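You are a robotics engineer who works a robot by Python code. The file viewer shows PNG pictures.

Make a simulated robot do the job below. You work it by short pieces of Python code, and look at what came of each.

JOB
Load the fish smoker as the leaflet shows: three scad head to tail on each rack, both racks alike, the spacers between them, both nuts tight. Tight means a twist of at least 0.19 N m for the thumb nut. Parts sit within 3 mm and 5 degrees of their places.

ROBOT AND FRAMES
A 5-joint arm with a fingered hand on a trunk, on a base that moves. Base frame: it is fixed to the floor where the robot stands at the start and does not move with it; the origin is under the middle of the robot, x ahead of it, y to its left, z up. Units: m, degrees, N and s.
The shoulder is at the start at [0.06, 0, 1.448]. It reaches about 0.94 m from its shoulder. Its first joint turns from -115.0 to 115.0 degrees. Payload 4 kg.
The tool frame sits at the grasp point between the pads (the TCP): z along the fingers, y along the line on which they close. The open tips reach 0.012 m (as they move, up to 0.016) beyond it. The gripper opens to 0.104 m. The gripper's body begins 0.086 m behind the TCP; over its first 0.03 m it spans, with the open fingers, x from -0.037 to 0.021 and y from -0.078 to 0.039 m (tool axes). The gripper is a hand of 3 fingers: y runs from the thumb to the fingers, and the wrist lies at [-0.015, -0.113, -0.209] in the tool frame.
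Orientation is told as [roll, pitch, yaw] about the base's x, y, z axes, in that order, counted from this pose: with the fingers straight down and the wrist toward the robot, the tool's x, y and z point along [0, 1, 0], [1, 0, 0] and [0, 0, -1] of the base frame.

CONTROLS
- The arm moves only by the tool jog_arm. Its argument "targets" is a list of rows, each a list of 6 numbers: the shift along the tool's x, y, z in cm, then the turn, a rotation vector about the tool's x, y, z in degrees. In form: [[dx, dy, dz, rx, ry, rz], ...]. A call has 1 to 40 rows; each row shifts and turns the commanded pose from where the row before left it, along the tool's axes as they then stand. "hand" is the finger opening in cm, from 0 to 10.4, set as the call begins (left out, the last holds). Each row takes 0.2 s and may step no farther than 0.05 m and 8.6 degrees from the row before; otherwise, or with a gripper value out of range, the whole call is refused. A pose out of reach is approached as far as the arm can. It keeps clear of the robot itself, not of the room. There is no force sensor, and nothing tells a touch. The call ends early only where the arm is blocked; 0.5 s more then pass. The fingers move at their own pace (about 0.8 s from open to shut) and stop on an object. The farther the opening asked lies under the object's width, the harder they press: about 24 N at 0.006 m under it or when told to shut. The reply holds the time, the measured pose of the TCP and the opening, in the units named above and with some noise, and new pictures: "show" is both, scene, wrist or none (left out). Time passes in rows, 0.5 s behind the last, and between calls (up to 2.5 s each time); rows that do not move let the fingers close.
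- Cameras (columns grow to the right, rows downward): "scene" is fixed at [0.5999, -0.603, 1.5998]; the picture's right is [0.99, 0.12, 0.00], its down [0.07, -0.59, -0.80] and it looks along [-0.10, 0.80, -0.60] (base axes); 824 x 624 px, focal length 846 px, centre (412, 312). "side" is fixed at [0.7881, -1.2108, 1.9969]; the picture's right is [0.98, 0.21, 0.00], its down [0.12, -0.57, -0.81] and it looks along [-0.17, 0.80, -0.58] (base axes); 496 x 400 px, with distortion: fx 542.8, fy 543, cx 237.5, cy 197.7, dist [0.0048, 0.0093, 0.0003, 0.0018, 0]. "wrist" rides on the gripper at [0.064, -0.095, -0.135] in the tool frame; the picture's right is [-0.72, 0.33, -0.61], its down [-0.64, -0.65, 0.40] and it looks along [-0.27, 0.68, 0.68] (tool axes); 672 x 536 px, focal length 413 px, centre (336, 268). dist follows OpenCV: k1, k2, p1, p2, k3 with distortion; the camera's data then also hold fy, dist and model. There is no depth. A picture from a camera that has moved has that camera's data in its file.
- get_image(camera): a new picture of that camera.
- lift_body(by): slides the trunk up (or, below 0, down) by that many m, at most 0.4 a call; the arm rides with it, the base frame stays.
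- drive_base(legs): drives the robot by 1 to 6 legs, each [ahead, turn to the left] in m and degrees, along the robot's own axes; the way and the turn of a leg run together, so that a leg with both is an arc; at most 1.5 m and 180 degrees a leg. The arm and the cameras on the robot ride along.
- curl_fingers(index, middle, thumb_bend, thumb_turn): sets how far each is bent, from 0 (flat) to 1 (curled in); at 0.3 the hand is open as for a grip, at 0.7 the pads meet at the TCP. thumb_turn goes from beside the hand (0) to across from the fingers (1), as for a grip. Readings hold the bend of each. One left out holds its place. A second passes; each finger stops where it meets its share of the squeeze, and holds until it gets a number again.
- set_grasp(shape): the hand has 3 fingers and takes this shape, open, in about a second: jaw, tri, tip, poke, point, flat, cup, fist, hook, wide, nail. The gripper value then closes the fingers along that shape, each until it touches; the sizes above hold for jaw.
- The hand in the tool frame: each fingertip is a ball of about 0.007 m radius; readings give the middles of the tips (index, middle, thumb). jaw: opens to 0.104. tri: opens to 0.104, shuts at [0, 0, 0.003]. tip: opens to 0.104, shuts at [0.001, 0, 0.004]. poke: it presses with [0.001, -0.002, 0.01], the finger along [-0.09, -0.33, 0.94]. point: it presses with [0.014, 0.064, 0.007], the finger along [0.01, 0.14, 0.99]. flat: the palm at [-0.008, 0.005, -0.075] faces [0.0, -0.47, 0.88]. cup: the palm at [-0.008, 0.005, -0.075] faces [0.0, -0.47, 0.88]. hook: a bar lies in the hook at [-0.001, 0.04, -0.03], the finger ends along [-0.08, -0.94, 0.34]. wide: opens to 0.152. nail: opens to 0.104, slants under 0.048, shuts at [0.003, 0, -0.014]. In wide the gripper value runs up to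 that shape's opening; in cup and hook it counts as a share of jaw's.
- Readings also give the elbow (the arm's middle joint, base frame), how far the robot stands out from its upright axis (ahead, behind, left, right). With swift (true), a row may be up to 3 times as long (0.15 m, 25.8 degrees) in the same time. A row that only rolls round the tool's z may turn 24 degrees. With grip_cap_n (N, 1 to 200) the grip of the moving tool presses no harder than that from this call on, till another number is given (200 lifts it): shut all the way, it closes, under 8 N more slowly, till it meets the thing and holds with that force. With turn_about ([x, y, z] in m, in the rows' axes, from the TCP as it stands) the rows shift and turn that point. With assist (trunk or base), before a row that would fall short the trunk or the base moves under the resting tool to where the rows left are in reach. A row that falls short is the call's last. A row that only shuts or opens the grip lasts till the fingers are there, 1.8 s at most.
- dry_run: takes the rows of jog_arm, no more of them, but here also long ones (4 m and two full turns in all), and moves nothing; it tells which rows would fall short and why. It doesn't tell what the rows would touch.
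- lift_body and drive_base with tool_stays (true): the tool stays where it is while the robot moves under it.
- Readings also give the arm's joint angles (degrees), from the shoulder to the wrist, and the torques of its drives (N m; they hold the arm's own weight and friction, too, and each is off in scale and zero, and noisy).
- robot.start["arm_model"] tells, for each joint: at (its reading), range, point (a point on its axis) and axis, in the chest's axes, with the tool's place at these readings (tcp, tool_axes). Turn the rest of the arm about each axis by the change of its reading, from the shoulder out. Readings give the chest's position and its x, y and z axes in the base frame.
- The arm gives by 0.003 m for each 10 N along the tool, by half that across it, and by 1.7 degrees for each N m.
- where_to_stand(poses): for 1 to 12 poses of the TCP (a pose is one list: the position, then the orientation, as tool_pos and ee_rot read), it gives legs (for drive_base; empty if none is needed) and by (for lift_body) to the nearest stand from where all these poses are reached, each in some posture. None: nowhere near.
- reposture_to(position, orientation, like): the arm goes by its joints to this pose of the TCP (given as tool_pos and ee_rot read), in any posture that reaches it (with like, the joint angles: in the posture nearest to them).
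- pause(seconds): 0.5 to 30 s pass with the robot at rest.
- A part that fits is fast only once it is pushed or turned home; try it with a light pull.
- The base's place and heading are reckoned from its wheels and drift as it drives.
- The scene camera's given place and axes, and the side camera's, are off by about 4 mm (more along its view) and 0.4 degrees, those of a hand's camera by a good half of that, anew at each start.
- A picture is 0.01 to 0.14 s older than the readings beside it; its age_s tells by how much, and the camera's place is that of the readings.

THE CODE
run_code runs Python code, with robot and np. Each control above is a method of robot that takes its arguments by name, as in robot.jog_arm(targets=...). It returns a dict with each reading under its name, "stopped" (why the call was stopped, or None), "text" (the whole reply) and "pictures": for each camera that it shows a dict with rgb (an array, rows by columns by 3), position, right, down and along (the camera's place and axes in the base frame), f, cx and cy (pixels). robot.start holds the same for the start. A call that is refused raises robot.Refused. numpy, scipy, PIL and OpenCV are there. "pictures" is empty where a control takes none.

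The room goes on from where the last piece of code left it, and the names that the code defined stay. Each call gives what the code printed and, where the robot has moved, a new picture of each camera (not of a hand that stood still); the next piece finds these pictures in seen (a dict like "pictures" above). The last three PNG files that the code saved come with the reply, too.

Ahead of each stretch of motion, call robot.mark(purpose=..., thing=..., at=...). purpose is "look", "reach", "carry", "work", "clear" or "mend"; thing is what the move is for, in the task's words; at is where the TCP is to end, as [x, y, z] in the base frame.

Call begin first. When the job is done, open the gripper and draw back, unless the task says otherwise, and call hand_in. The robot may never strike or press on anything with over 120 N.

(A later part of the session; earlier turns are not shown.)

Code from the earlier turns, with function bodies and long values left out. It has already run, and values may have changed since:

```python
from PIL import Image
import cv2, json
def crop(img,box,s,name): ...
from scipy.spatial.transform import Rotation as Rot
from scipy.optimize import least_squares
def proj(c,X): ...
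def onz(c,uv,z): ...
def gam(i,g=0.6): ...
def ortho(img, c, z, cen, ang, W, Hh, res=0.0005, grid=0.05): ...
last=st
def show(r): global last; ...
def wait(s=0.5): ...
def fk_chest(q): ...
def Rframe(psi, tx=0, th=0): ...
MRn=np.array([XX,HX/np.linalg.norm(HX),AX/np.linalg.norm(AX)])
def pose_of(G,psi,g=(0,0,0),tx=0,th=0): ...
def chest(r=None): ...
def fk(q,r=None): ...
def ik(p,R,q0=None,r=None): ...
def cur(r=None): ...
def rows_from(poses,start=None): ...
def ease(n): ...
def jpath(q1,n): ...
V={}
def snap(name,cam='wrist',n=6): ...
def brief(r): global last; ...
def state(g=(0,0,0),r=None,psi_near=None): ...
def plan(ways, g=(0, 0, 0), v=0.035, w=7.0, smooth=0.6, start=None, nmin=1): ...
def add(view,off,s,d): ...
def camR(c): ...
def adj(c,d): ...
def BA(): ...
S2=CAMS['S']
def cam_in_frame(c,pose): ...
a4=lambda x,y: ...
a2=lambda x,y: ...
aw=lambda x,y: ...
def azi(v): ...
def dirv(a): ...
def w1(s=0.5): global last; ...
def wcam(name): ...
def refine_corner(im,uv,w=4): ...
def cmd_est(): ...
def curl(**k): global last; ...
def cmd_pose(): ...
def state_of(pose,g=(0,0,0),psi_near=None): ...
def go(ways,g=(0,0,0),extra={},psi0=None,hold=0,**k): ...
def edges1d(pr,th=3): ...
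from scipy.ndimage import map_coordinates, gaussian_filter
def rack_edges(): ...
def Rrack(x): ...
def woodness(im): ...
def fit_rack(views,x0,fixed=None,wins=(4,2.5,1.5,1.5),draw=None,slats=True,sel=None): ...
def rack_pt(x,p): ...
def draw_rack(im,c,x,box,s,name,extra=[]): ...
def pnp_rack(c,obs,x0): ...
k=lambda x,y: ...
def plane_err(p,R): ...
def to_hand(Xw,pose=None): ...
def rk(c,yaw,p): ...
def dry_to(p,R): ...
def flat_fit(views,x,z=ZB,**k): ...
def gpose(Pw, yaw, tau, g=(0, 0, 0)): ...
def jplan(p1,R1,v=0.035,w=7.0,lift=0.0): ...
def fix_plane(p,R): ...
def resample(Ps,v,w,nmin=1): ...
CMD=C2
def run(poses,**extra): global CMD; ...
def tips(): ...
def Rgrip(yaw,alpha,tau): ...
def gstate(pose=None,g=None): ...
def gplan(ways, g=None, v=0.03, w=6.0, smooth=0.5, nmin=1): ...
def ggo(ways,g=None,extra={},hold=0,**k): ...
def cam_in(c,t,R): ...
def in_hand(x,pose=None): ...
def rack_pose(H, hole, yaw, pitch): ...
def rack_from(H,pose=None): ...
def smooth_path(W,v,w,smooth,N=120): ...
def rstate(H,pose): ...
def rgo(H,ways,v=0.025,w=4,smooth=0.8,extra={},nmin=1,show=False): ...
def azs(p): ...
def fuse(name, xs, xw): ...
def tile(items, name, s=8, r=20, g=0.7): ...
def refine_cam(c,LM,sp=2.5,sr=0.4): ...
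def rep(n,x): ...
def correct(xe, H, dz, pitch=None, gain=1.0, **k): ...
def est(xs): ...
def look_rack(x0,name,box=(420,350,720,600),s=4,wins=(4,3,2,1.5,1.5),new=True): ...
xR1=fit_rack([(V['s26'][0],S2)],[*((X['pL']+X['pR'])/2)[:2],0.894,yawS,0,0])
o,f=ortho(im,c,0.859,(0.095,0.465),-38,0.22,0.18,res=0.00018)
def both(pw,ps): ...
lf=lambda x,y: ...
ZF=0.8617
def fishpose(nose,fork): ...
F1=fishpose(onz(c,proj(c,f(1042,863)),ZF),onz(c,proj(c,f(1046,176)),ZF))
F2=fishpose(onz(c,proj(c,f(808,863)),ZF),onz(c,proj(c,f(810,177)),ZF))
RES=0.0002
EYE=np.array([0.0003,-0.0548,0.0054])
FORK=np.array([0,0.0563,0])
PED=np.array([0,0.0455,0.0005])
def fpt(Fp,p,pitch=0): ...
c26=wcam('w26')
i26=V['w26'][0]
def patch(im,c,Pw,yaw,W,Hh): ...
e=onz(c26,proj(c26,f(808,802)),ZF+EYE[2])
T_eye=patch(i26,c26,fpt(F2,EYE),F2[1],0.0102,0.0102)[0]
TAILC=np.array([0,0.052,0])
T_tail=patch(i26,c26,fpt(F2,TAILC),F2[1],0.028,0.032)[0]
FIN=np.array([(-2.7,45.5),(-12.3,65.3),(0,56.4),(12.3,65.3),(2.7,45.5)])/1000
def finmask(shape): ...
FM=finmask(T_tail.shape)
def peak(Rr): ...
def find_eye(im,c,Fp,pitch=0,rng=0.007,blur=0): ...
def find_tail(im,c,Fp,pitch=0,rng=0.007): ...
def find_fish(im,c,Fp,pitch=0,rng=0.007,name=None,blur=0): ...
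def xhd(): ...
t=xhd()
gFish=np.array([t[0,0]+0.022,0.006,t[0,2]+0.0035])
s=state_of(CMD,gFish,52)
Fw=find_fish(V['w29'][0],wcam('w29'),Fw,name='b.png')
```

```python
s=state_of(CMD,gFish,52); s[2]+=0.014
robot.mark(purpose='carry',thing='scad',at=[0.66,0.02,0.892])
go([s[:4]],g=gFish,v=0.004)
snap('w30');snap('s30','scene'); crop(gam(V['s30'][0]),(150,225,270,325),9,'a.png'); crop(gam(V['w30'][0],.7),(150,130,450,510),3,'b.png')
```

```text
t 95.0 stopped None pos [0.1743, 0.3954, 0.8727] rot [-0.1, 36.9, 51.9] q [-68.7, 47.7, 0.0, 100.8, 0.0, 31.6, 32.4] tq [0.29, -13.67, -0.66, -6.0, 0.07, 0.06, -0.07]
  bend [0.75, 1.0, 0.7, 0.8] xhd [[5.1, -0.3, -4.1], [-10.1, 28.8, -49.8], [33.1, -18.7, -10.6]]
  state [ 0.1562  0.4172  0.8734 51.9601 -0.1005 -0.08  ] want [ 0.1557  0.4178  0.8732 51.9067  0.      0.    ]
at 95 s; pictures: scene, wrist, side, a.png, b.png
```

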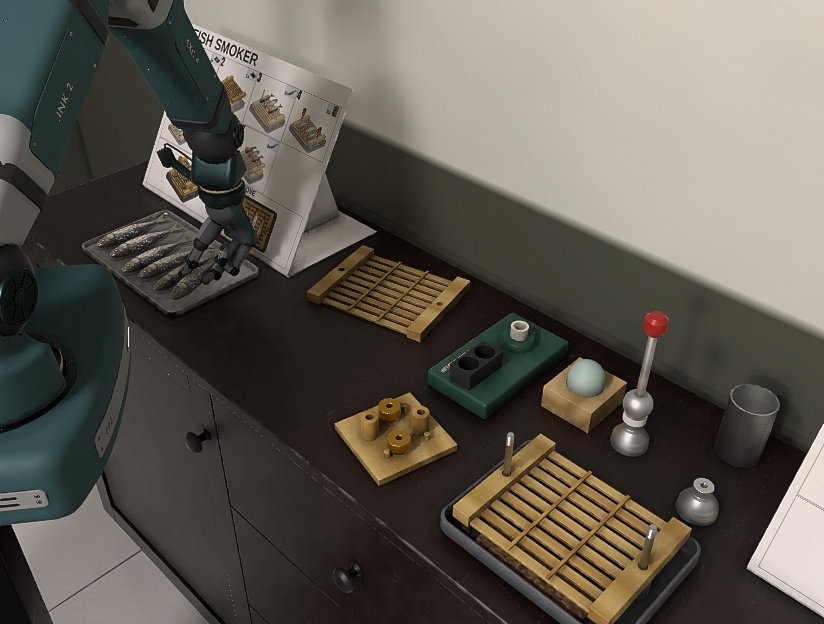

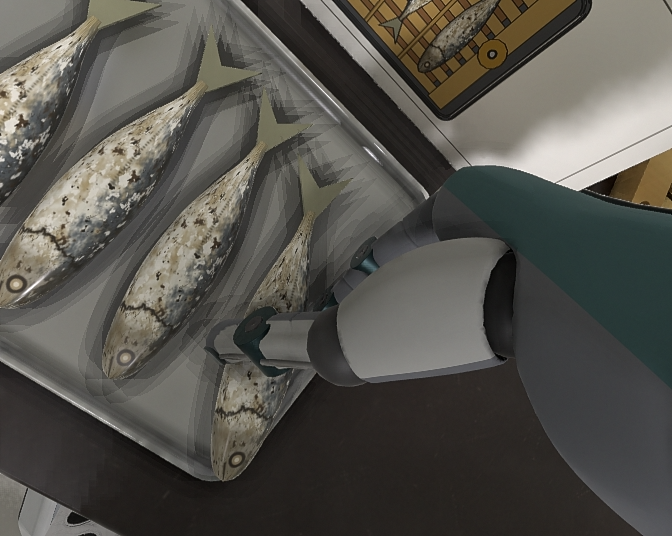

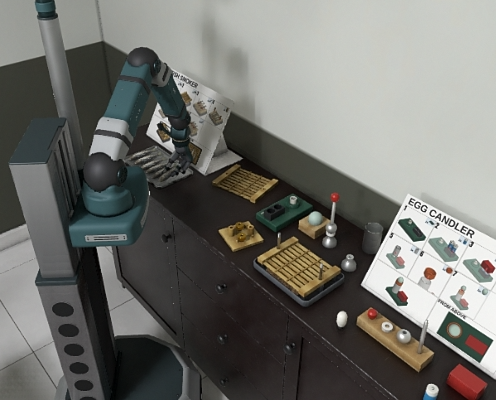

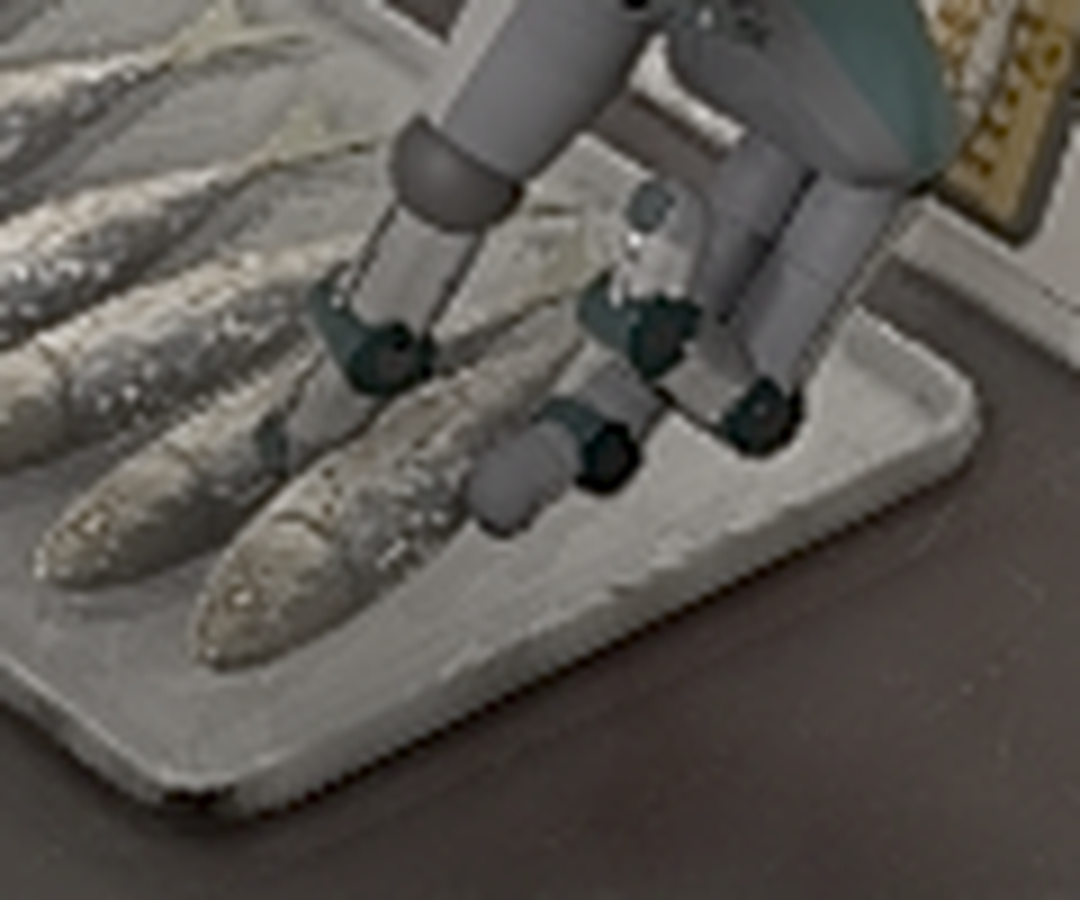

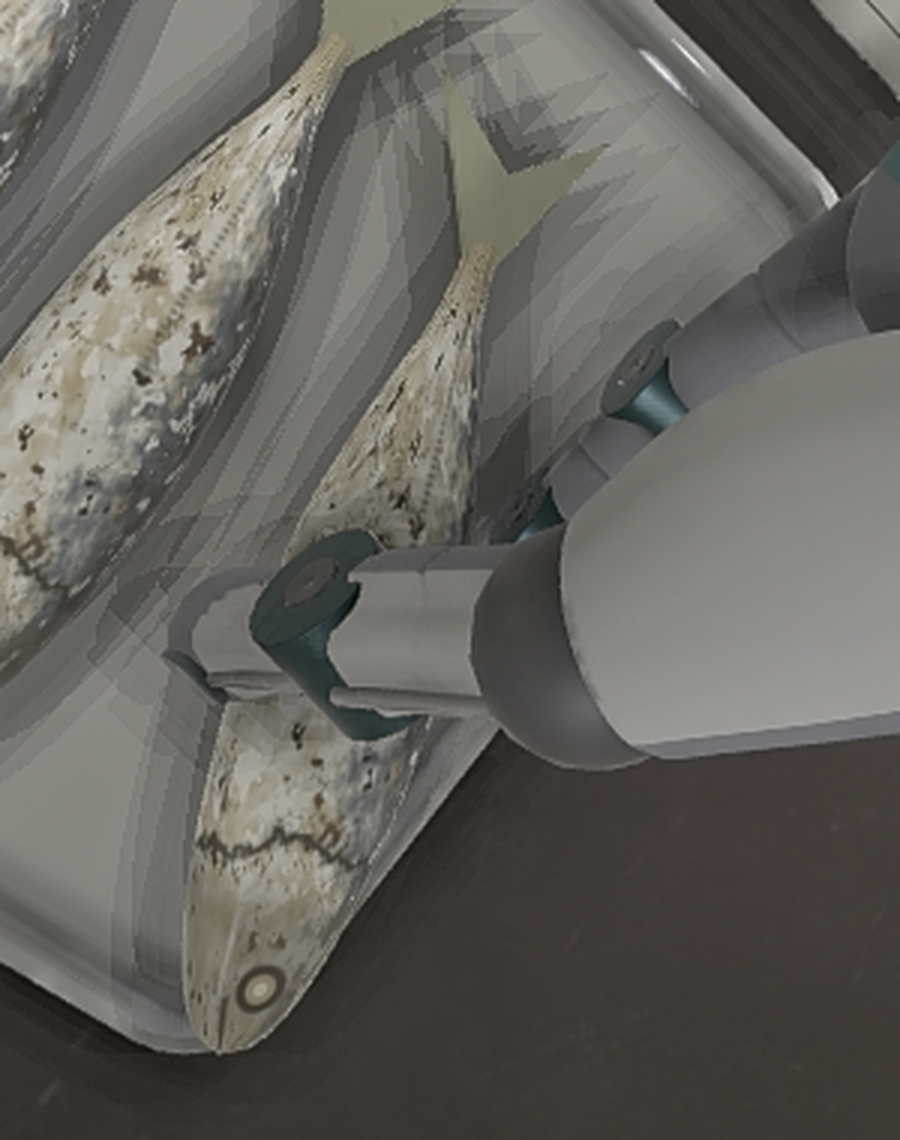

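```python
NOSE=np.array([0,-0.0652,0]); TIPL=np.array([-0.0123,0.0653,0]); TIPR=np.array([0.0123,0.0653,0])
def Rfish(x): return Rot.from_euler('ZXY',[x[3]-90,x[4],x[5]],degrees=True).as_matrix()   # yaw of the tail, pitch (tail up), roll (right side down)
def pnp_fish(obs,x0,pri=(5,5,3,10,6,15)):
    x0=np.array(x0,float); sc=np.array([1e-3]*3+[1]*3)
    def f(y):
        x=x0+y*sc; return np.r_[np.concatenate([(proj(c,x[:3]+Rfish(x)@p)-uv)/s for c,p,uv,s in obs]),y/np.array(pri)]
    s=least_squares(f,np.zeros(6)); print('res',s.fun[:-6].round(1)); return x0+s.x*sc
c=wcam('w30'); q=lambda x,y:np.array([150+x/3,130+y/3]); q2=lambda x,y:np.array([150+x/9,225+y/9])
xf=pnp_fish([(c,EYE,q(259,989),.5),(c,FORK,q(510,175),.5),(c,TIPL,q(446,68),1),(c,TIPR,q(613,143),1),(c,NOSE,q(221,1055),1),(c,PED,q(477,250),1),(S2,EYE,q2(240,597),.5)],[0.154,0.405,0.874,73,0,10])
print(xf); print('in hand',to_hand(xf[:3])*1000,xf[3]-state()[3]); print((tips()-xf[:3])@Rfish(xf)*1000)
```

```text
res [-0.7  1.  -0.6 -1.  -0.3  1.5 -0.7  0.2 -0.3 -1.4  2.6  0.3  2.7 -0.2]
[ 0.1549  0.409   0.8768 74.3797  0.7586  3.6835]
in hand [23.6286 -1.2064 -4.0977] 22.41955648860327
[[ 17.434   -6.2191   1.2354]
 [ 39.5051  15.4058  48.2541]
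 [-15.831  -12.476    5.6013]]
at 95 s; pictures: none, as the robot has not moved
```

```python
xR1f=flat_fit([(V['s26'][0],S2)],xR1,z=0.8943); print(xR1f)
def lane(xr,Xmm,flip=False):
    return rack_pt(xr,(Xmm,0,-11+8.5)), xr[3]+90+(180 if flip else 0)
gI=to_hand(xf[:3]); dpsi=xf[3]-state()[3]
T,yT=lane(xR1f,-50); print(T,yT)
a=xf[:3]; psi0=state()[3]; psi1=yT-dpsi
ways=[[a[0]+.004,a[1]-.004,0.905,psi0],[*(a+(T-a)*0.25)[:2],0.955,psi0+(psi1-psi0)*.25],[*(a+(T-a)*0.8)[:2],0.982,psi0+(psi1-psi0)*.85],[T[0]+0.001,T[1],0.982,psi1],[T[0]+0.001,T[1],0.95,psi1],[T[0]+0.001,T[1],T[2]+0.013,psi1]]
go(ways,g=gI,v=0.03,smooth=0.6)
snap('w31');snap('s31','scene')
crop(gam(V['s31'][0],.75),(470,420,620,570),7,'a.png'); crop(gam(V['w31'][0],.75),(100,100,480,510),2.6,'b.png')
```

```text
rack fit n [224] med 0.1
[  0.6991  -0.0025   0.8943 -37.3797  -0.0053   0.0025]
[0.6594 0.0278 0.8918] 52.620337629752065
t 100.8 stopped None pos [0.6737, 0.008, 0.9022] rot [0.0, 37.2, 30.3] q [6.6, 52.0, 0.0, 84.7, 0.0, 43.4, -21.1] tq [-0.39, -15.09, -0.43, -7.18, 0.05, 0.0, -0.03]
  bend [0.74, 1.0, 0.7, 0.8] xhd [[5.1, -0.3, -4.1], [-10.1, 28.8, -49.8], [33.1, -18.7, -10.6]]
  state [ 0.6607  0.0278  0.9063 30.3     0.1995 -0.    ] want [ 0.6604  0.0278  0.9048 30.2008  0.      0.    ]
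at 101 s; pictures: scene, wrist, side, a.png, b.png
```

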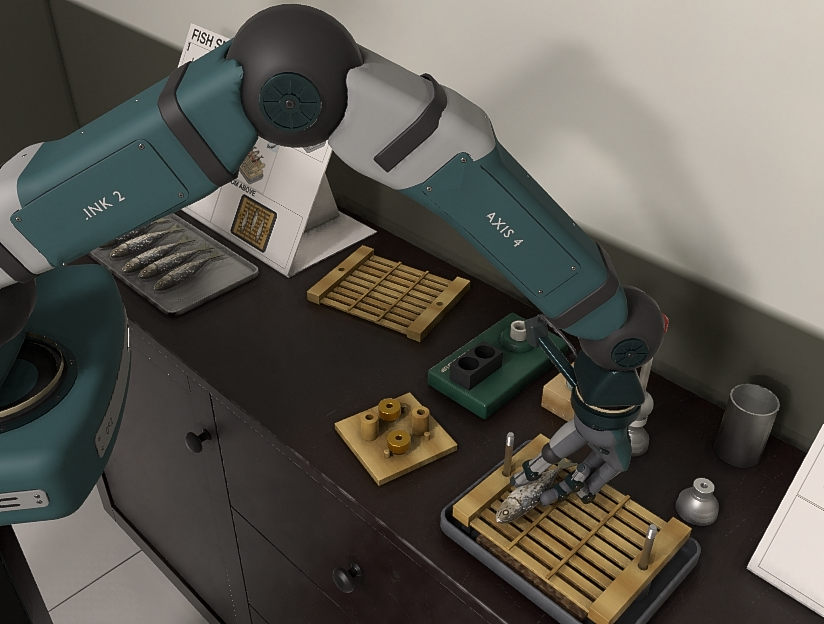

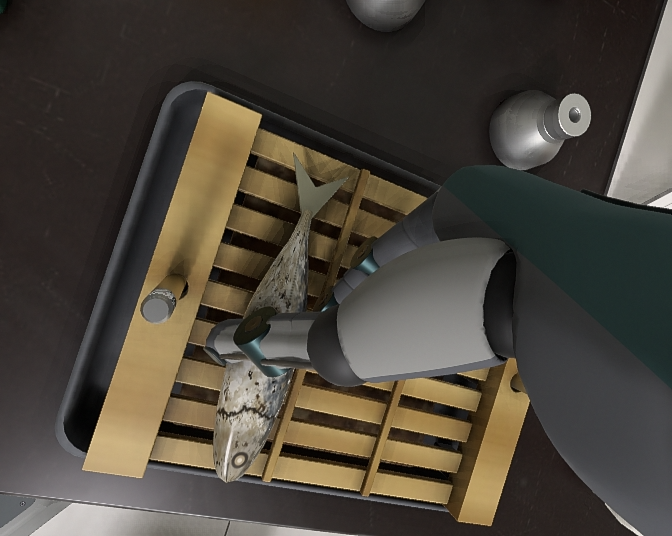

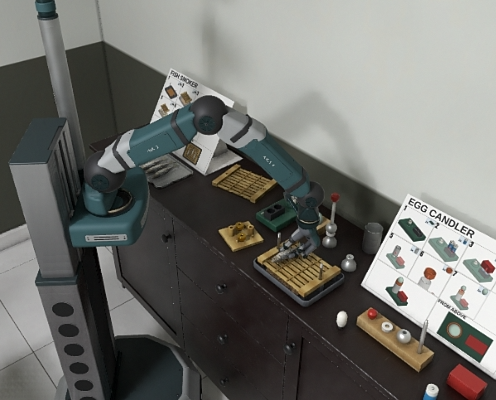

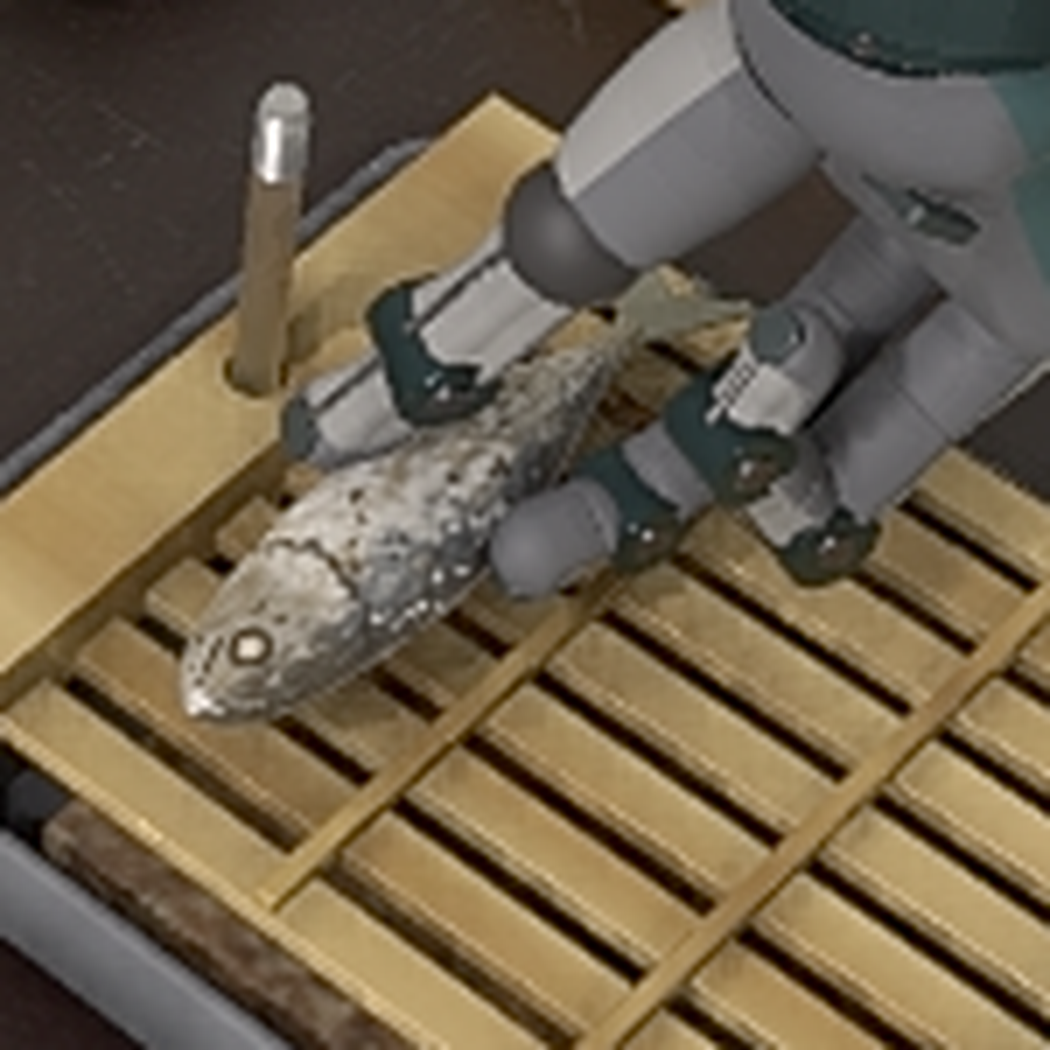

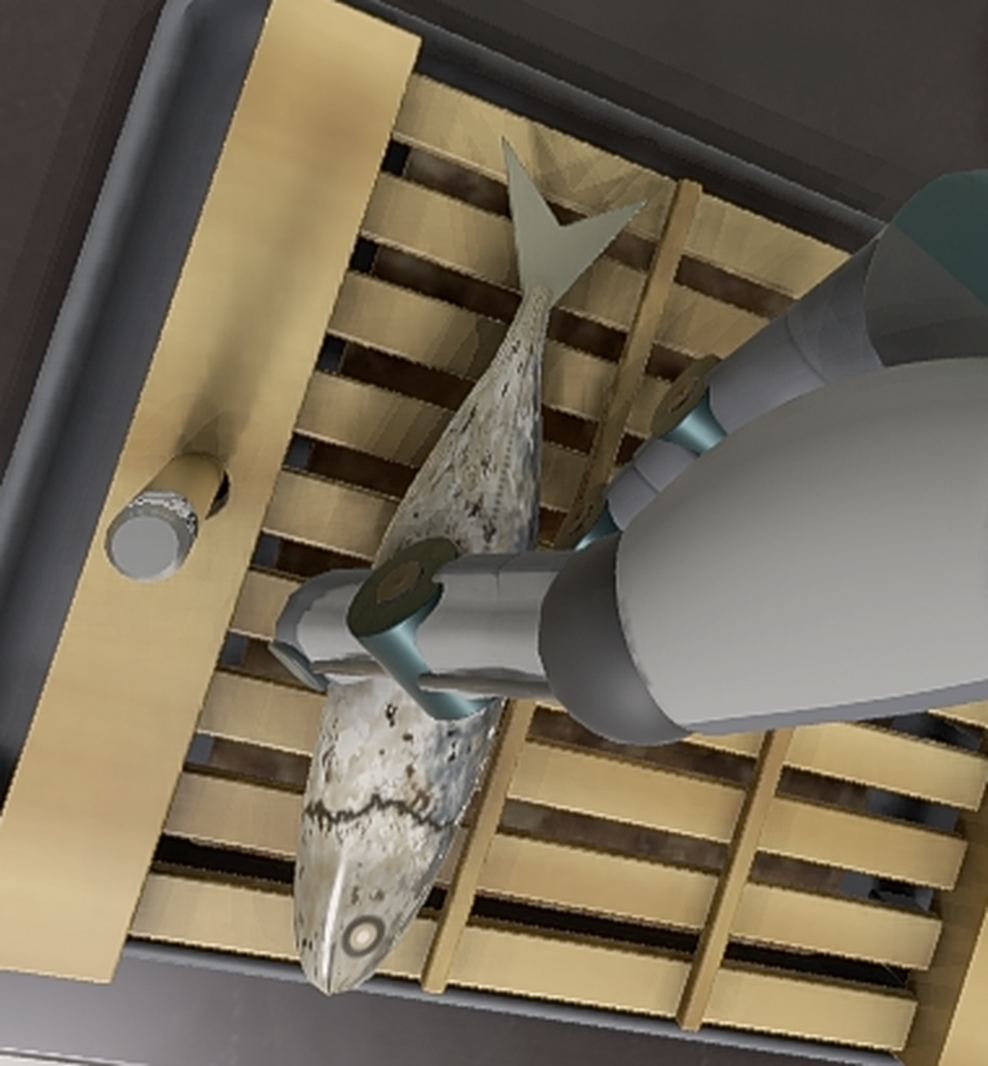

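```python
def reg_wrist(name,xr,wins=(6,4,2,1.5)):
    c=wcam(name); xw=fit_rack([(V[name][0],c)],xr,wins=wins,fixed=np.array([0,0,0,0,1,1],bool)); print(' rack seen by wrist, diff',((xw-xr)*[1e3,1e3,1e3,1,1,1]).round(2))
    # move the camera so that the rack lies at xr
    Q=Rrack(xr)@Rrack(xw).T; o=dict(c); o['position']=xr[:3]+Q@(c['position']-xw[:3])
    for k in['right','down','along']: o[k]=Q@c[k]
    return o
def in_rack(x,xr): return ((x[:3]-xr[:3])@Rrack(xr)*1000+[0,0,2.5]).round(1),round((x[3]-xr[3]-90+90)%180-90,1),np.round(x[4:],1)
c=reg_wrist('w31',xR1f); q=lambda x,y:np.array([100+x/2.6,100+y/2.6]); q2=lambda x,y:np.array([470+x/7,420+y/7])
xf=pnp_fish([(c,EYE,q(363,936),.5),(c,FORK,q(561,227),.5),(c,TIPL,q(503,136),1),(c,TIPR,q(648,201),1),(c,NOSE,q(330,994),1),(c,PED,q(538,292),1),(S2,EYE,q2(250,648),.3),(S2,TIPR,q2(752,312),.7),(S2,PED,q2(630,327),.7)],[*T[:2],0.905,yT,0,10])
print(xf,in_rack(xf,xR1f))
```

```text
rack fit n [148] med 0.17
 rack seen by wrist, diff [-0.33 -2.01 -0.52 -0.01 -0.    0.  ]
res [ 0.1 -0.1 -0.9  0.1  0.8  2.2 -1.8  0.3 -0.5 -0.8  1.2  0.3  0.6 -0.5  2.6 -1.5  0.3 -1.4]
[ 0.6608  0.0254  0.9028 53.4703 -1.9154  7.2688] (array([-47.4,  -1.1,  11. ]), np.float64(0.8), array([-1.9,  7.3]))
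at 101 s; pictures: none, as the robot has not moved
```

```python
uR=dirv(xR1f[3]); nR=dirv(xR1f[3]+90)
s=state_of(CMD,gI,30); s[:3]+=(-0.0018*uR+0.0011*nR)+[0,0.001,-0.0112]; s[3]-=0.8
go([s[:4]],g=gI,v=0.003)
def fish_now(name,xr,guess,pic='b.png'):
    snap(name); c=reg_wrist(name,xr); Fp=find_fish(V[name][0],c,guess,name=pic); print('  on rack',in_rack(np.r_[Fp[0],Fp[1],0,0],xr)[:2]); return Fp
Fp=fish_now('w32',xR1f,(T,yT),'a.png')
robot.mark(purpose='clear',thing='scad',at=[T[0],T[1],0.975])
curl(thumb_bend=0.62,thumb_turn=0.76)
Fp=fish_now('w33',xR1f,Fp)
```

```text
t 102.2 stopped None pos [0.673, 0.0117, 0.8909] rot [-0.1, 36.8, 29.3] q [6.3, 53.0, 0.0, 84.8, 0.0, 42.1, -19.8] tq [0.33, -13.15, -0.55, -4.75, 0.04, 0.0, -0.04]
  bend [0.75, 1.0, 0.7, 0.8] xhd [[5.0, 0.4, -5.5], [-10.1, 28.8, -49.8], [32.7, -19.8, -10.6]]
  state [ 0.6603  0.0317  0.895  29.36   -0.2005 -0.0801] want [ 0.6596  0.0308  0.8936 29.4008  0.      0.    ]
rack fit n [146] med 0.13
 rack seen by wrist, diff [-1.38 -0.38 -0.32  0.01 -0.   -0.  ]
fish [0.6595 0.0269 0.8918] 52.18 scores 0.5 0.92 len 107.5 of 105.9
  on rack (array([-49.3,  -0.7,  -0. ]), np.float64(-0.4))
curl {'thumb_bend': 0.62, 'thumb_turn': 0.76} 
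 103.3 [0.76, 1.0, 0.36, 0.76] [[4.7, -1.9, -7.7], [-10.1, 28.8, -49.8], [38.3, -26.0, -18.1]] 0.0273 None
rack fit n [141] med 0.15
 rack seen by wrist, diff [ 0.38 -0.97  0.69  0.04 -0.   -0.  ]
fish [0.6644 0.0274 0.8918] 55.16 scores 0.18 0.84 len 101.2 of 105.9
  on rack (array([-45.8,   2.7,  -0. ]), np.float64(2.5))
at 103 s; pictures: scene, wrist, side, a.png, b.png
```

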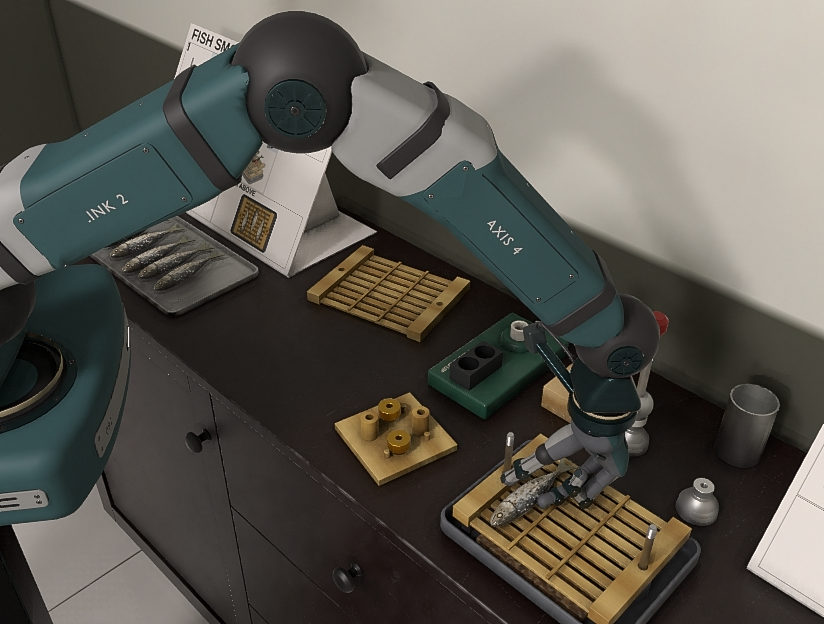

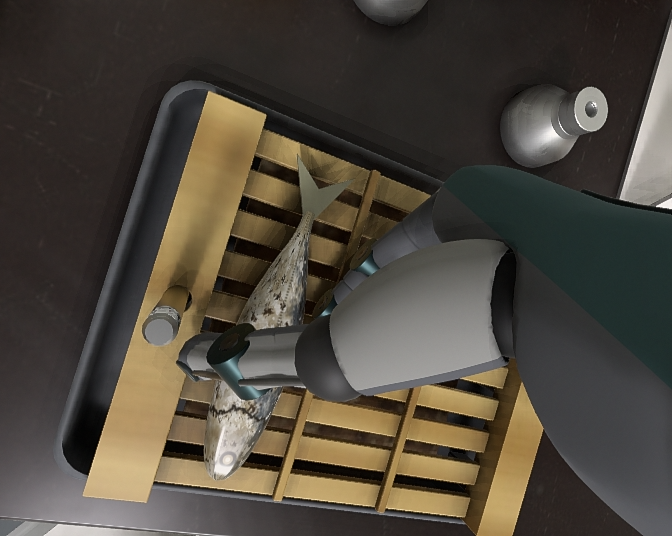

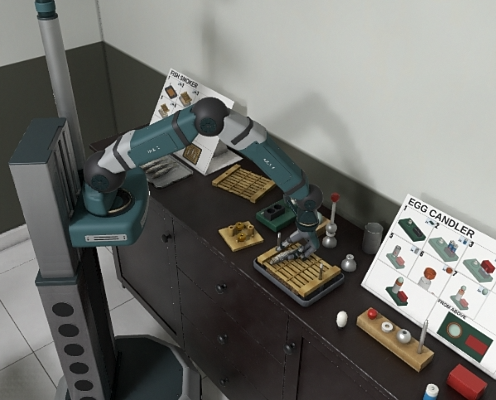

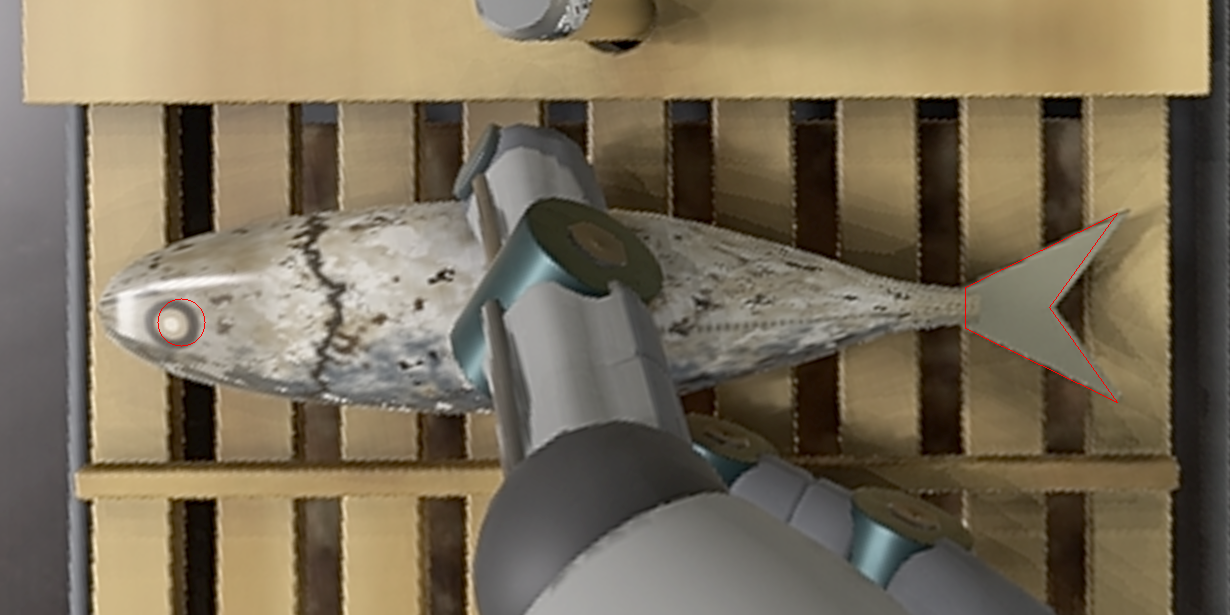

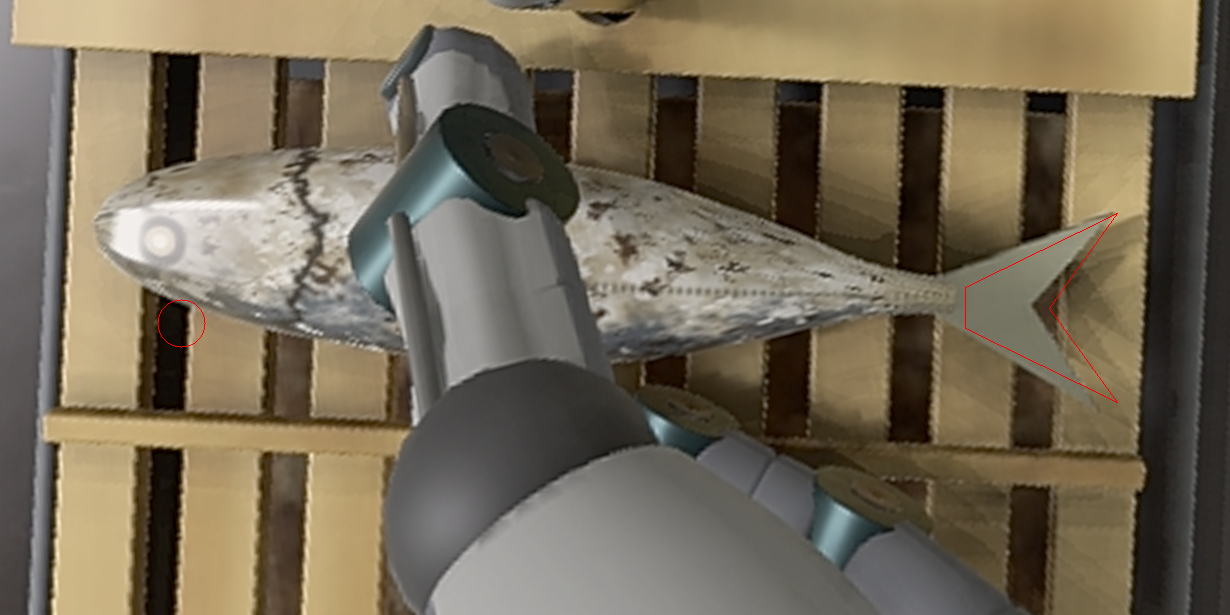

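```python
def hp(a,s=8):
    a=a-gaussian_filter(a,s); return (a/np.sqrt(gaussian_filter(a*a,s*1.5)+9)).astype(np.float32)
yy,xx=np.mgrid[-22:23,-22:23]; rr=np.hypot(xx,yy)*RES*1000
T_ring=(np.exp(-(rr/1.2)**2)*1.0-np.exp(-((rr-2.55)/0.6)**2)).astype(np.float32)
def find_eye(im,c,Fp,pitch=0,rng=0.007,blur=0):
    o,g=patch(im,c,fpt(Fp,EYE,pitch),Fp[1],0.009+2*rng,0.009+2*rng); T=gaussian_filter(T_ring,blur) if blur else T_ring
    i,j,mx=peak(cv2.matchTemplate(hp(o.astype(np.float32).mean(2)),T,cv2.TM_CCOEFF_NORMED)); return g(i+T.shape[1]/2,j+T.shape[0]/2),mx
find_fish(i26,c26,F2)
c=reg_wrist('w33',xR1f); Fp=find_fish(V['w33'][0],c,(T,yT-2),name='b.png'); print(in_rack(np.r_[Fp[0],Fp[1],0,0],xR1f))
snap('s33','scene'); Fs=find_fish(V['s33'][0],S2,Fp,blur=2,name='a.png'); print(in_rack(np.r_[Fs[0],Fs[1],0,0],xR1f))
print((tips()-Fp[0])@Rfish(np.r_[Fp[0],Fp[1],0,0])*1000)
```

```text
fish [0.1241 0.4434 0.8617] 51.81 scores 0.77 0.86 len 105.8 of 105.9
rack fit n [141] med 0.15
 rack seen by wrist, diff [ 0.38 -0.97  0.69  0.04 -0.   -0.  ]
fish [0.6585 0.0287 0.8918] 50.03 scores 0.5 0.92 len 106.3 of 105.9
(array([-51.2,   0.1,   0. ]), np.float64(-2.6), array([0., 0.]))
fish [0.6585 0.0291 0.8918] 49.87 scores 0.73 0.82 len 105.9 of 105.9
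(array([-51.4,   0.5,   0. ]), np.float64(-2.8), array([0., 0.]))
[[ 18.1177  -4.9057   6.9627]
 [ 42.7929  18.3262  49.2199]
 [-21.8965 -15.5862  17.3332]]
at 103 s; pictures: b.png, a.png
```

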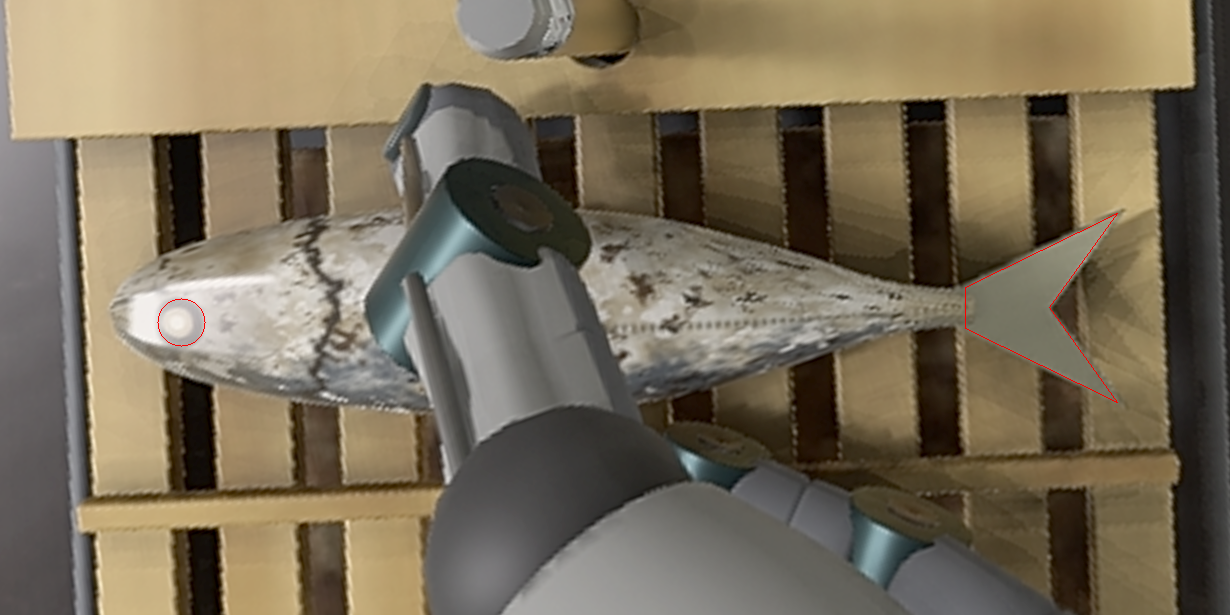

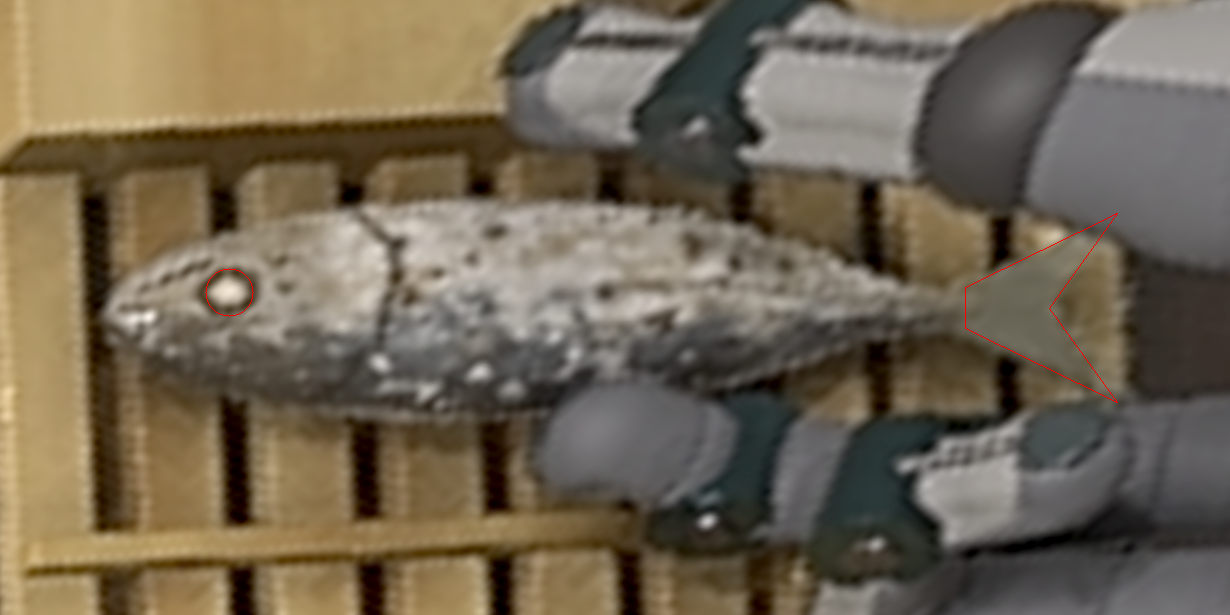

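```python
c=wcam('w30'); q=lambda x,y:np.array([x,y],float)
F2=fishpose(onz(c,(108,380),ZF),onz(c,(278,125),ZF)); F2=find_fish(V['w30'][0],c,F2[:2]); 
Fs=find_fish(V['s33'][0],S2,F2,blur=3,name='a.png')
gFish=np.array([0.028,0.019,0.0])
s=state_of(CMD,gFish,30); a=s[:3]+0.003*uR; b=F2[0]; psi0=s[3]; psi1=F2[1]
ways=[[*(a+[0,0,0.004]),psi0],[a[0],a[1],0.935,psi0],[a[0],a[1],0.982,psi0],[*(a+(b-a)*0.2)[:2],0.984,psi0+(psi1-psi0)*.2],[*(a+(b-a)*0.8)[:2],0.94,psi0+(psi1-psi0)*.85],[b[0],b[1],0.893,psi1]]
robot.mark(purpose='reach',thing='scad',at=list(pose_of(b,psi1,gFish)[0]))
go(ways,g=gFish,v=0.04,smooth=0.5,extra=dict(grip_cap_n=200))
curl(index=0.745,thumb_bend=0.70,thumb_turn=0.59); w1(0.7); w1(0.5)
snap('w34');snap('s34','scene'); Fw=find_fish(V['w34'][0],wcam('w34'),F2,name='b.png'); print(to_hand(Fw[0])*1000,Fw[1]-state()[3])
Fs=find_fish(V['s34'][0],S2,Fp,blur=2); print(in_rack(np.r_[Fs[0],Fs[1],0,0],xR1f))
```

```text
fish [0.1263 0.4412 0.8617] 60.06 scores 0.64 0.9 len 106.4 of 105.9
fish [0.1253 0.4392 0.8617] 59.89 scores 0.57 0.79 len 106.7 of 105.9
t 108.3 stopped None pos [0.1401, 0.4101, 0.8936] rot [-0.1, 37.1, 60.0] q [-72.8, 46.9, 0.0, 97.5, 0.0, 35.8, 28.5] tq [0.48, -14.57, -0.92, -5.83, 0.06, -0.16, 0.04]
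  bend [0.75, 1.0, 0.62, 0.81] xhd [[4.5, -1.9, -6.6], [-10.1, 28.8, -49.8], [32.2, -16.4, -12.5]]
  state [ 0.1253  0.4405  0.8935 60.0603  0.0995 -0.0798] want [ 0.1263  0.4412  0.893  60.0605  0.      0.    ]
curl {'index': 0.745, 'thumb_bend': 0.7, 'thumb_turn': 0.59} 
 109.5 [0.74, 1.0, 0.72, 0.69] [[5.4, -0.8, -2.2], [-10.1, 28.8, -49.8], [46.3, -3.9, -9.4]] 0.027 None
110.2 [0.74, 1.0, 0.74, 0.68] [[5.4, -0.8, -2.2], [-10.1, 28.8, -49.8], [50.1, -2.9, -10.2]] 0.0302
110.7 [0.74, 1.0, 0.74, 0.68] [[5.4, -0.8, -2.2], [-10.1, 28.8, -49.8], [50.1, -2.9, -10.2]] 0.0302
fish [0.1259 0.4389 0.8617] 60.21 scores 0.57 0.87 len 105.4 of 105.9
[26.9156 17.7048 31.9693] 0.31444675295083613
fish [0.6587 0.0287 0.8918] 49.9 scores 0.76 0.89 len 105.8 of 105.9
(array([-51.1,   0.3,   0. ]), np.float64(-2.7), array([0., 0.]))
at 111 s; pictures: scene, wrist, side, a.png, b.png
```

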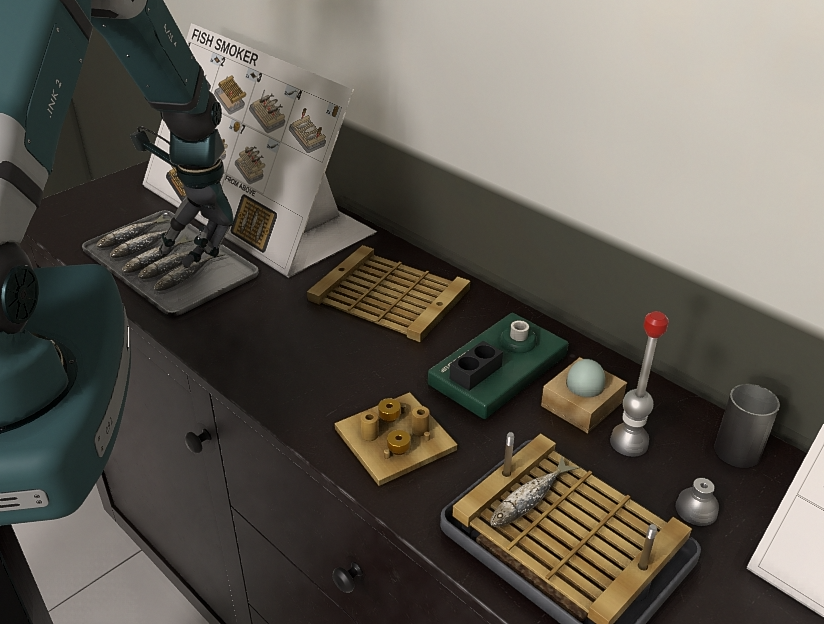

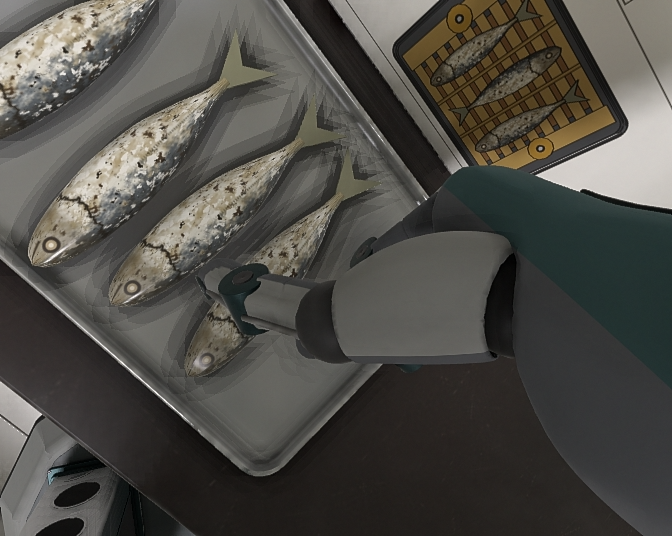

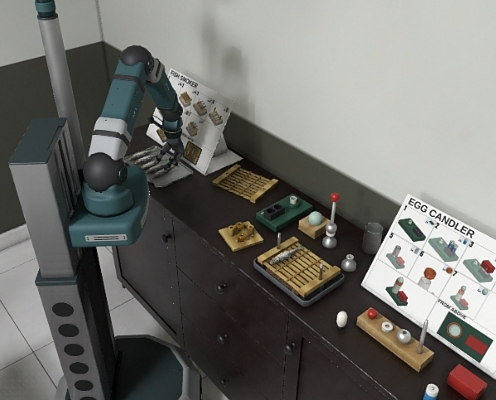

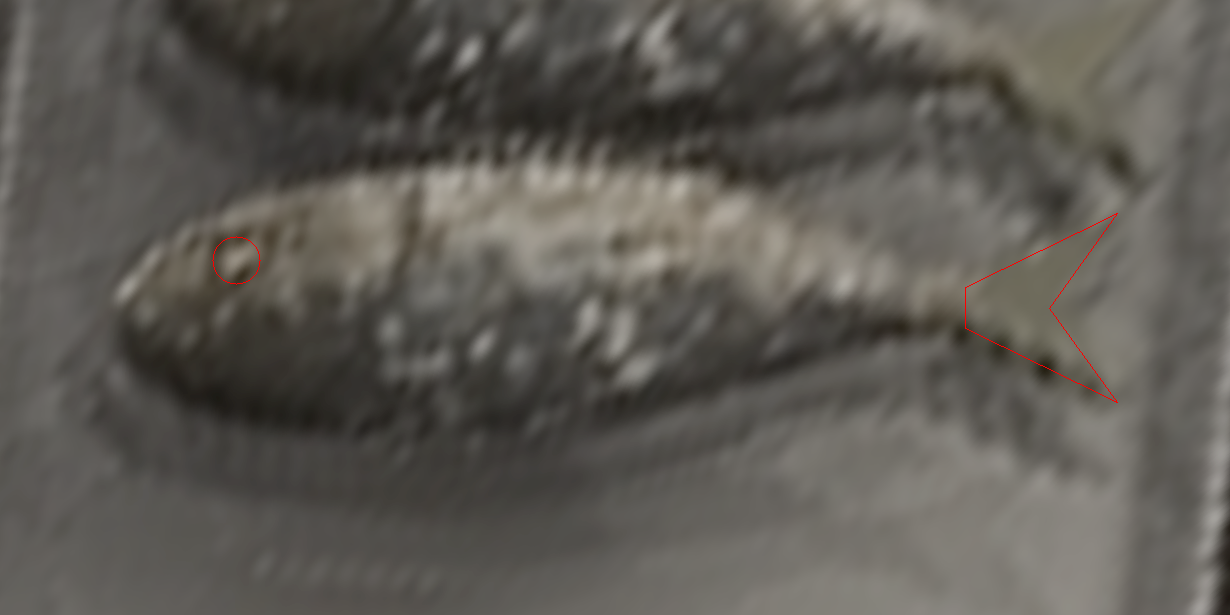

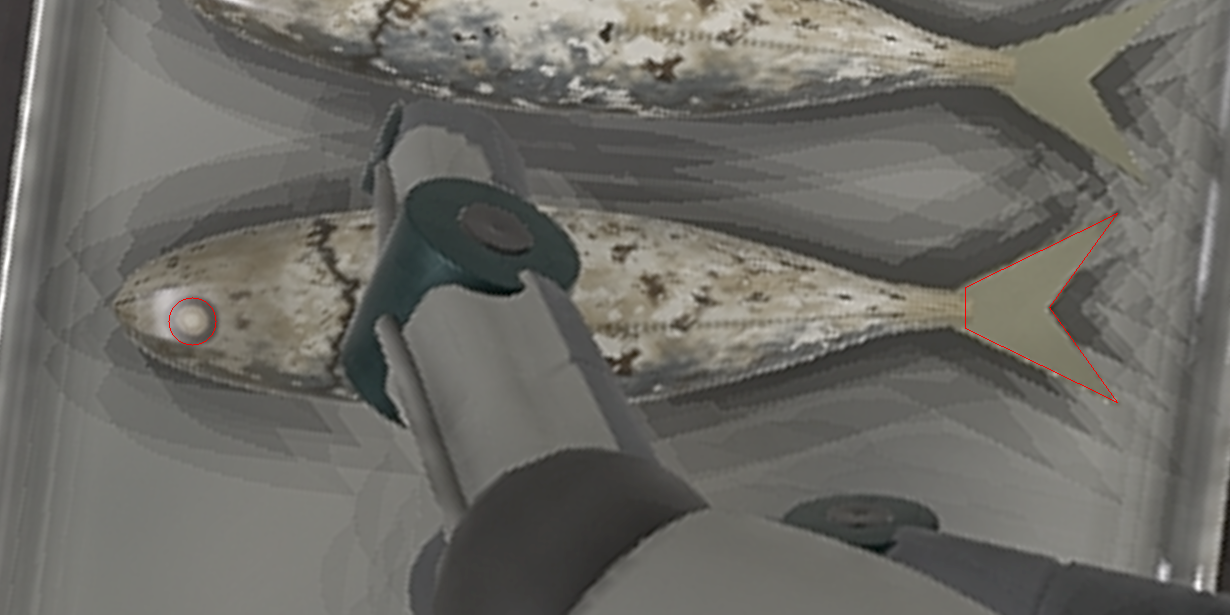

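```python
gFish=np.array([0.0283,0.0195,-0.0022])
def servo_fish(Fw,g,v=0.009,cap=7):
    # move by the error measured in the hand frame
    s=state_of(CMD,g,Fw[1]); m=state(g,psi_near=Fw[1]); t=s[:4].copy(); t[:2]+=Fw[0][:2]-m[:2]; t[2]=ZF; t[3]+=Fw[1]-m[3]
    go([t],g=g,v=v,extra=dict(grip_cap_n=cap))
servo_fish(Fw,gFish)
snap('w35'); Fw=find_fish(V['w35'][0],wcam('w35'),Fw,name='a.png'); print(to_hand(Fw[0])*1000,Fw[1]-state()[3],tips())
curl(thumb_bend=0.76,thumb_turn=0.76); w1(0.5); w1(0.5); print(last['tool_pos'],CMD[0])
snap('w36'); Fw=find_fish(V['w36'][0],wcam('w36'),Fw,name='b.png',rng=0.012); print(to_hand(Fw[0])*1000,Fw[1]-state()[3],tips())
```

```text
t 112.2 stopped None pos [0.1412, 0.4096, 0.8604] rot [-0.1, 37.1, 60.4] q [-72.8, 51.0, 0.0, 96.6, 0.0, 32.6, 28.1] tq [0.12, -14.51, -0.49, -5.99, 0.08, 0.07, -0.04]
  bend [0.74, 1.0, 0.73, 0.68] xhd [[5.4, -0.8, -2.2], [-10.1, 28.8, -49.8], [49.7, -4.3, -11.0]]
  state [ 0.1262  0.4405  0.8625 60.4603  0.0995 -0.0798] want [ 0.1265  0.4395  0.8617 60.3749  0.      0.    ]
fish [0.125  0.439  0.8617] 60.29 scores 0.58 0.89 len 105.3 of 105.9
[28.6162 17.5968 -1.3704] -0.17479257602315101 [[0.1361 0.4116 0.8626]
 [0.1642 0.4298 0.9102]
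 [0.0958 0.4304 0.8714]]
curl {'thumb_bend': 0.76, 'thumb_turn': 0.76} 
 113.4 [0.74, 1.0, 0.76, 0.76] [[5.4, -0.8, -2.2], [-10.1, 28.8, -49.8], [39.6, -5.0, -6.2]] 0.0202 None
113.9 [0.74, 1.0, 0.73, 0.76] [[5.4, -0.8, -2.2], [-10.1, 28.8, -49.8], [39.6, -5.0, -6.2]] 0.02
114.4 [0.74, 1.0, 0.73, 0.76] [[5.4, -0.8, -2.2], [-10.1, 28.8, -49.8], [39.6, -5.0, -6.2]] 0.02
[0.1414, 0.4095, 0.8598] [0.1415 0.4086 0.8595]
fish [0.1289 0.4379 0.8617] 69.85 scores 0.78 0.88 len 105.3 of 105.9
[24.9548 18.5093 -1.8998] 9.551378399267158 [[0.1363 0.4115 0.862 ]
 [0.1644 0.4295 0.9096]
 [0.1045 0.4248 0.866 ]]
at 114 s; pictures: scene, wrist, side, a.png, b.png
```

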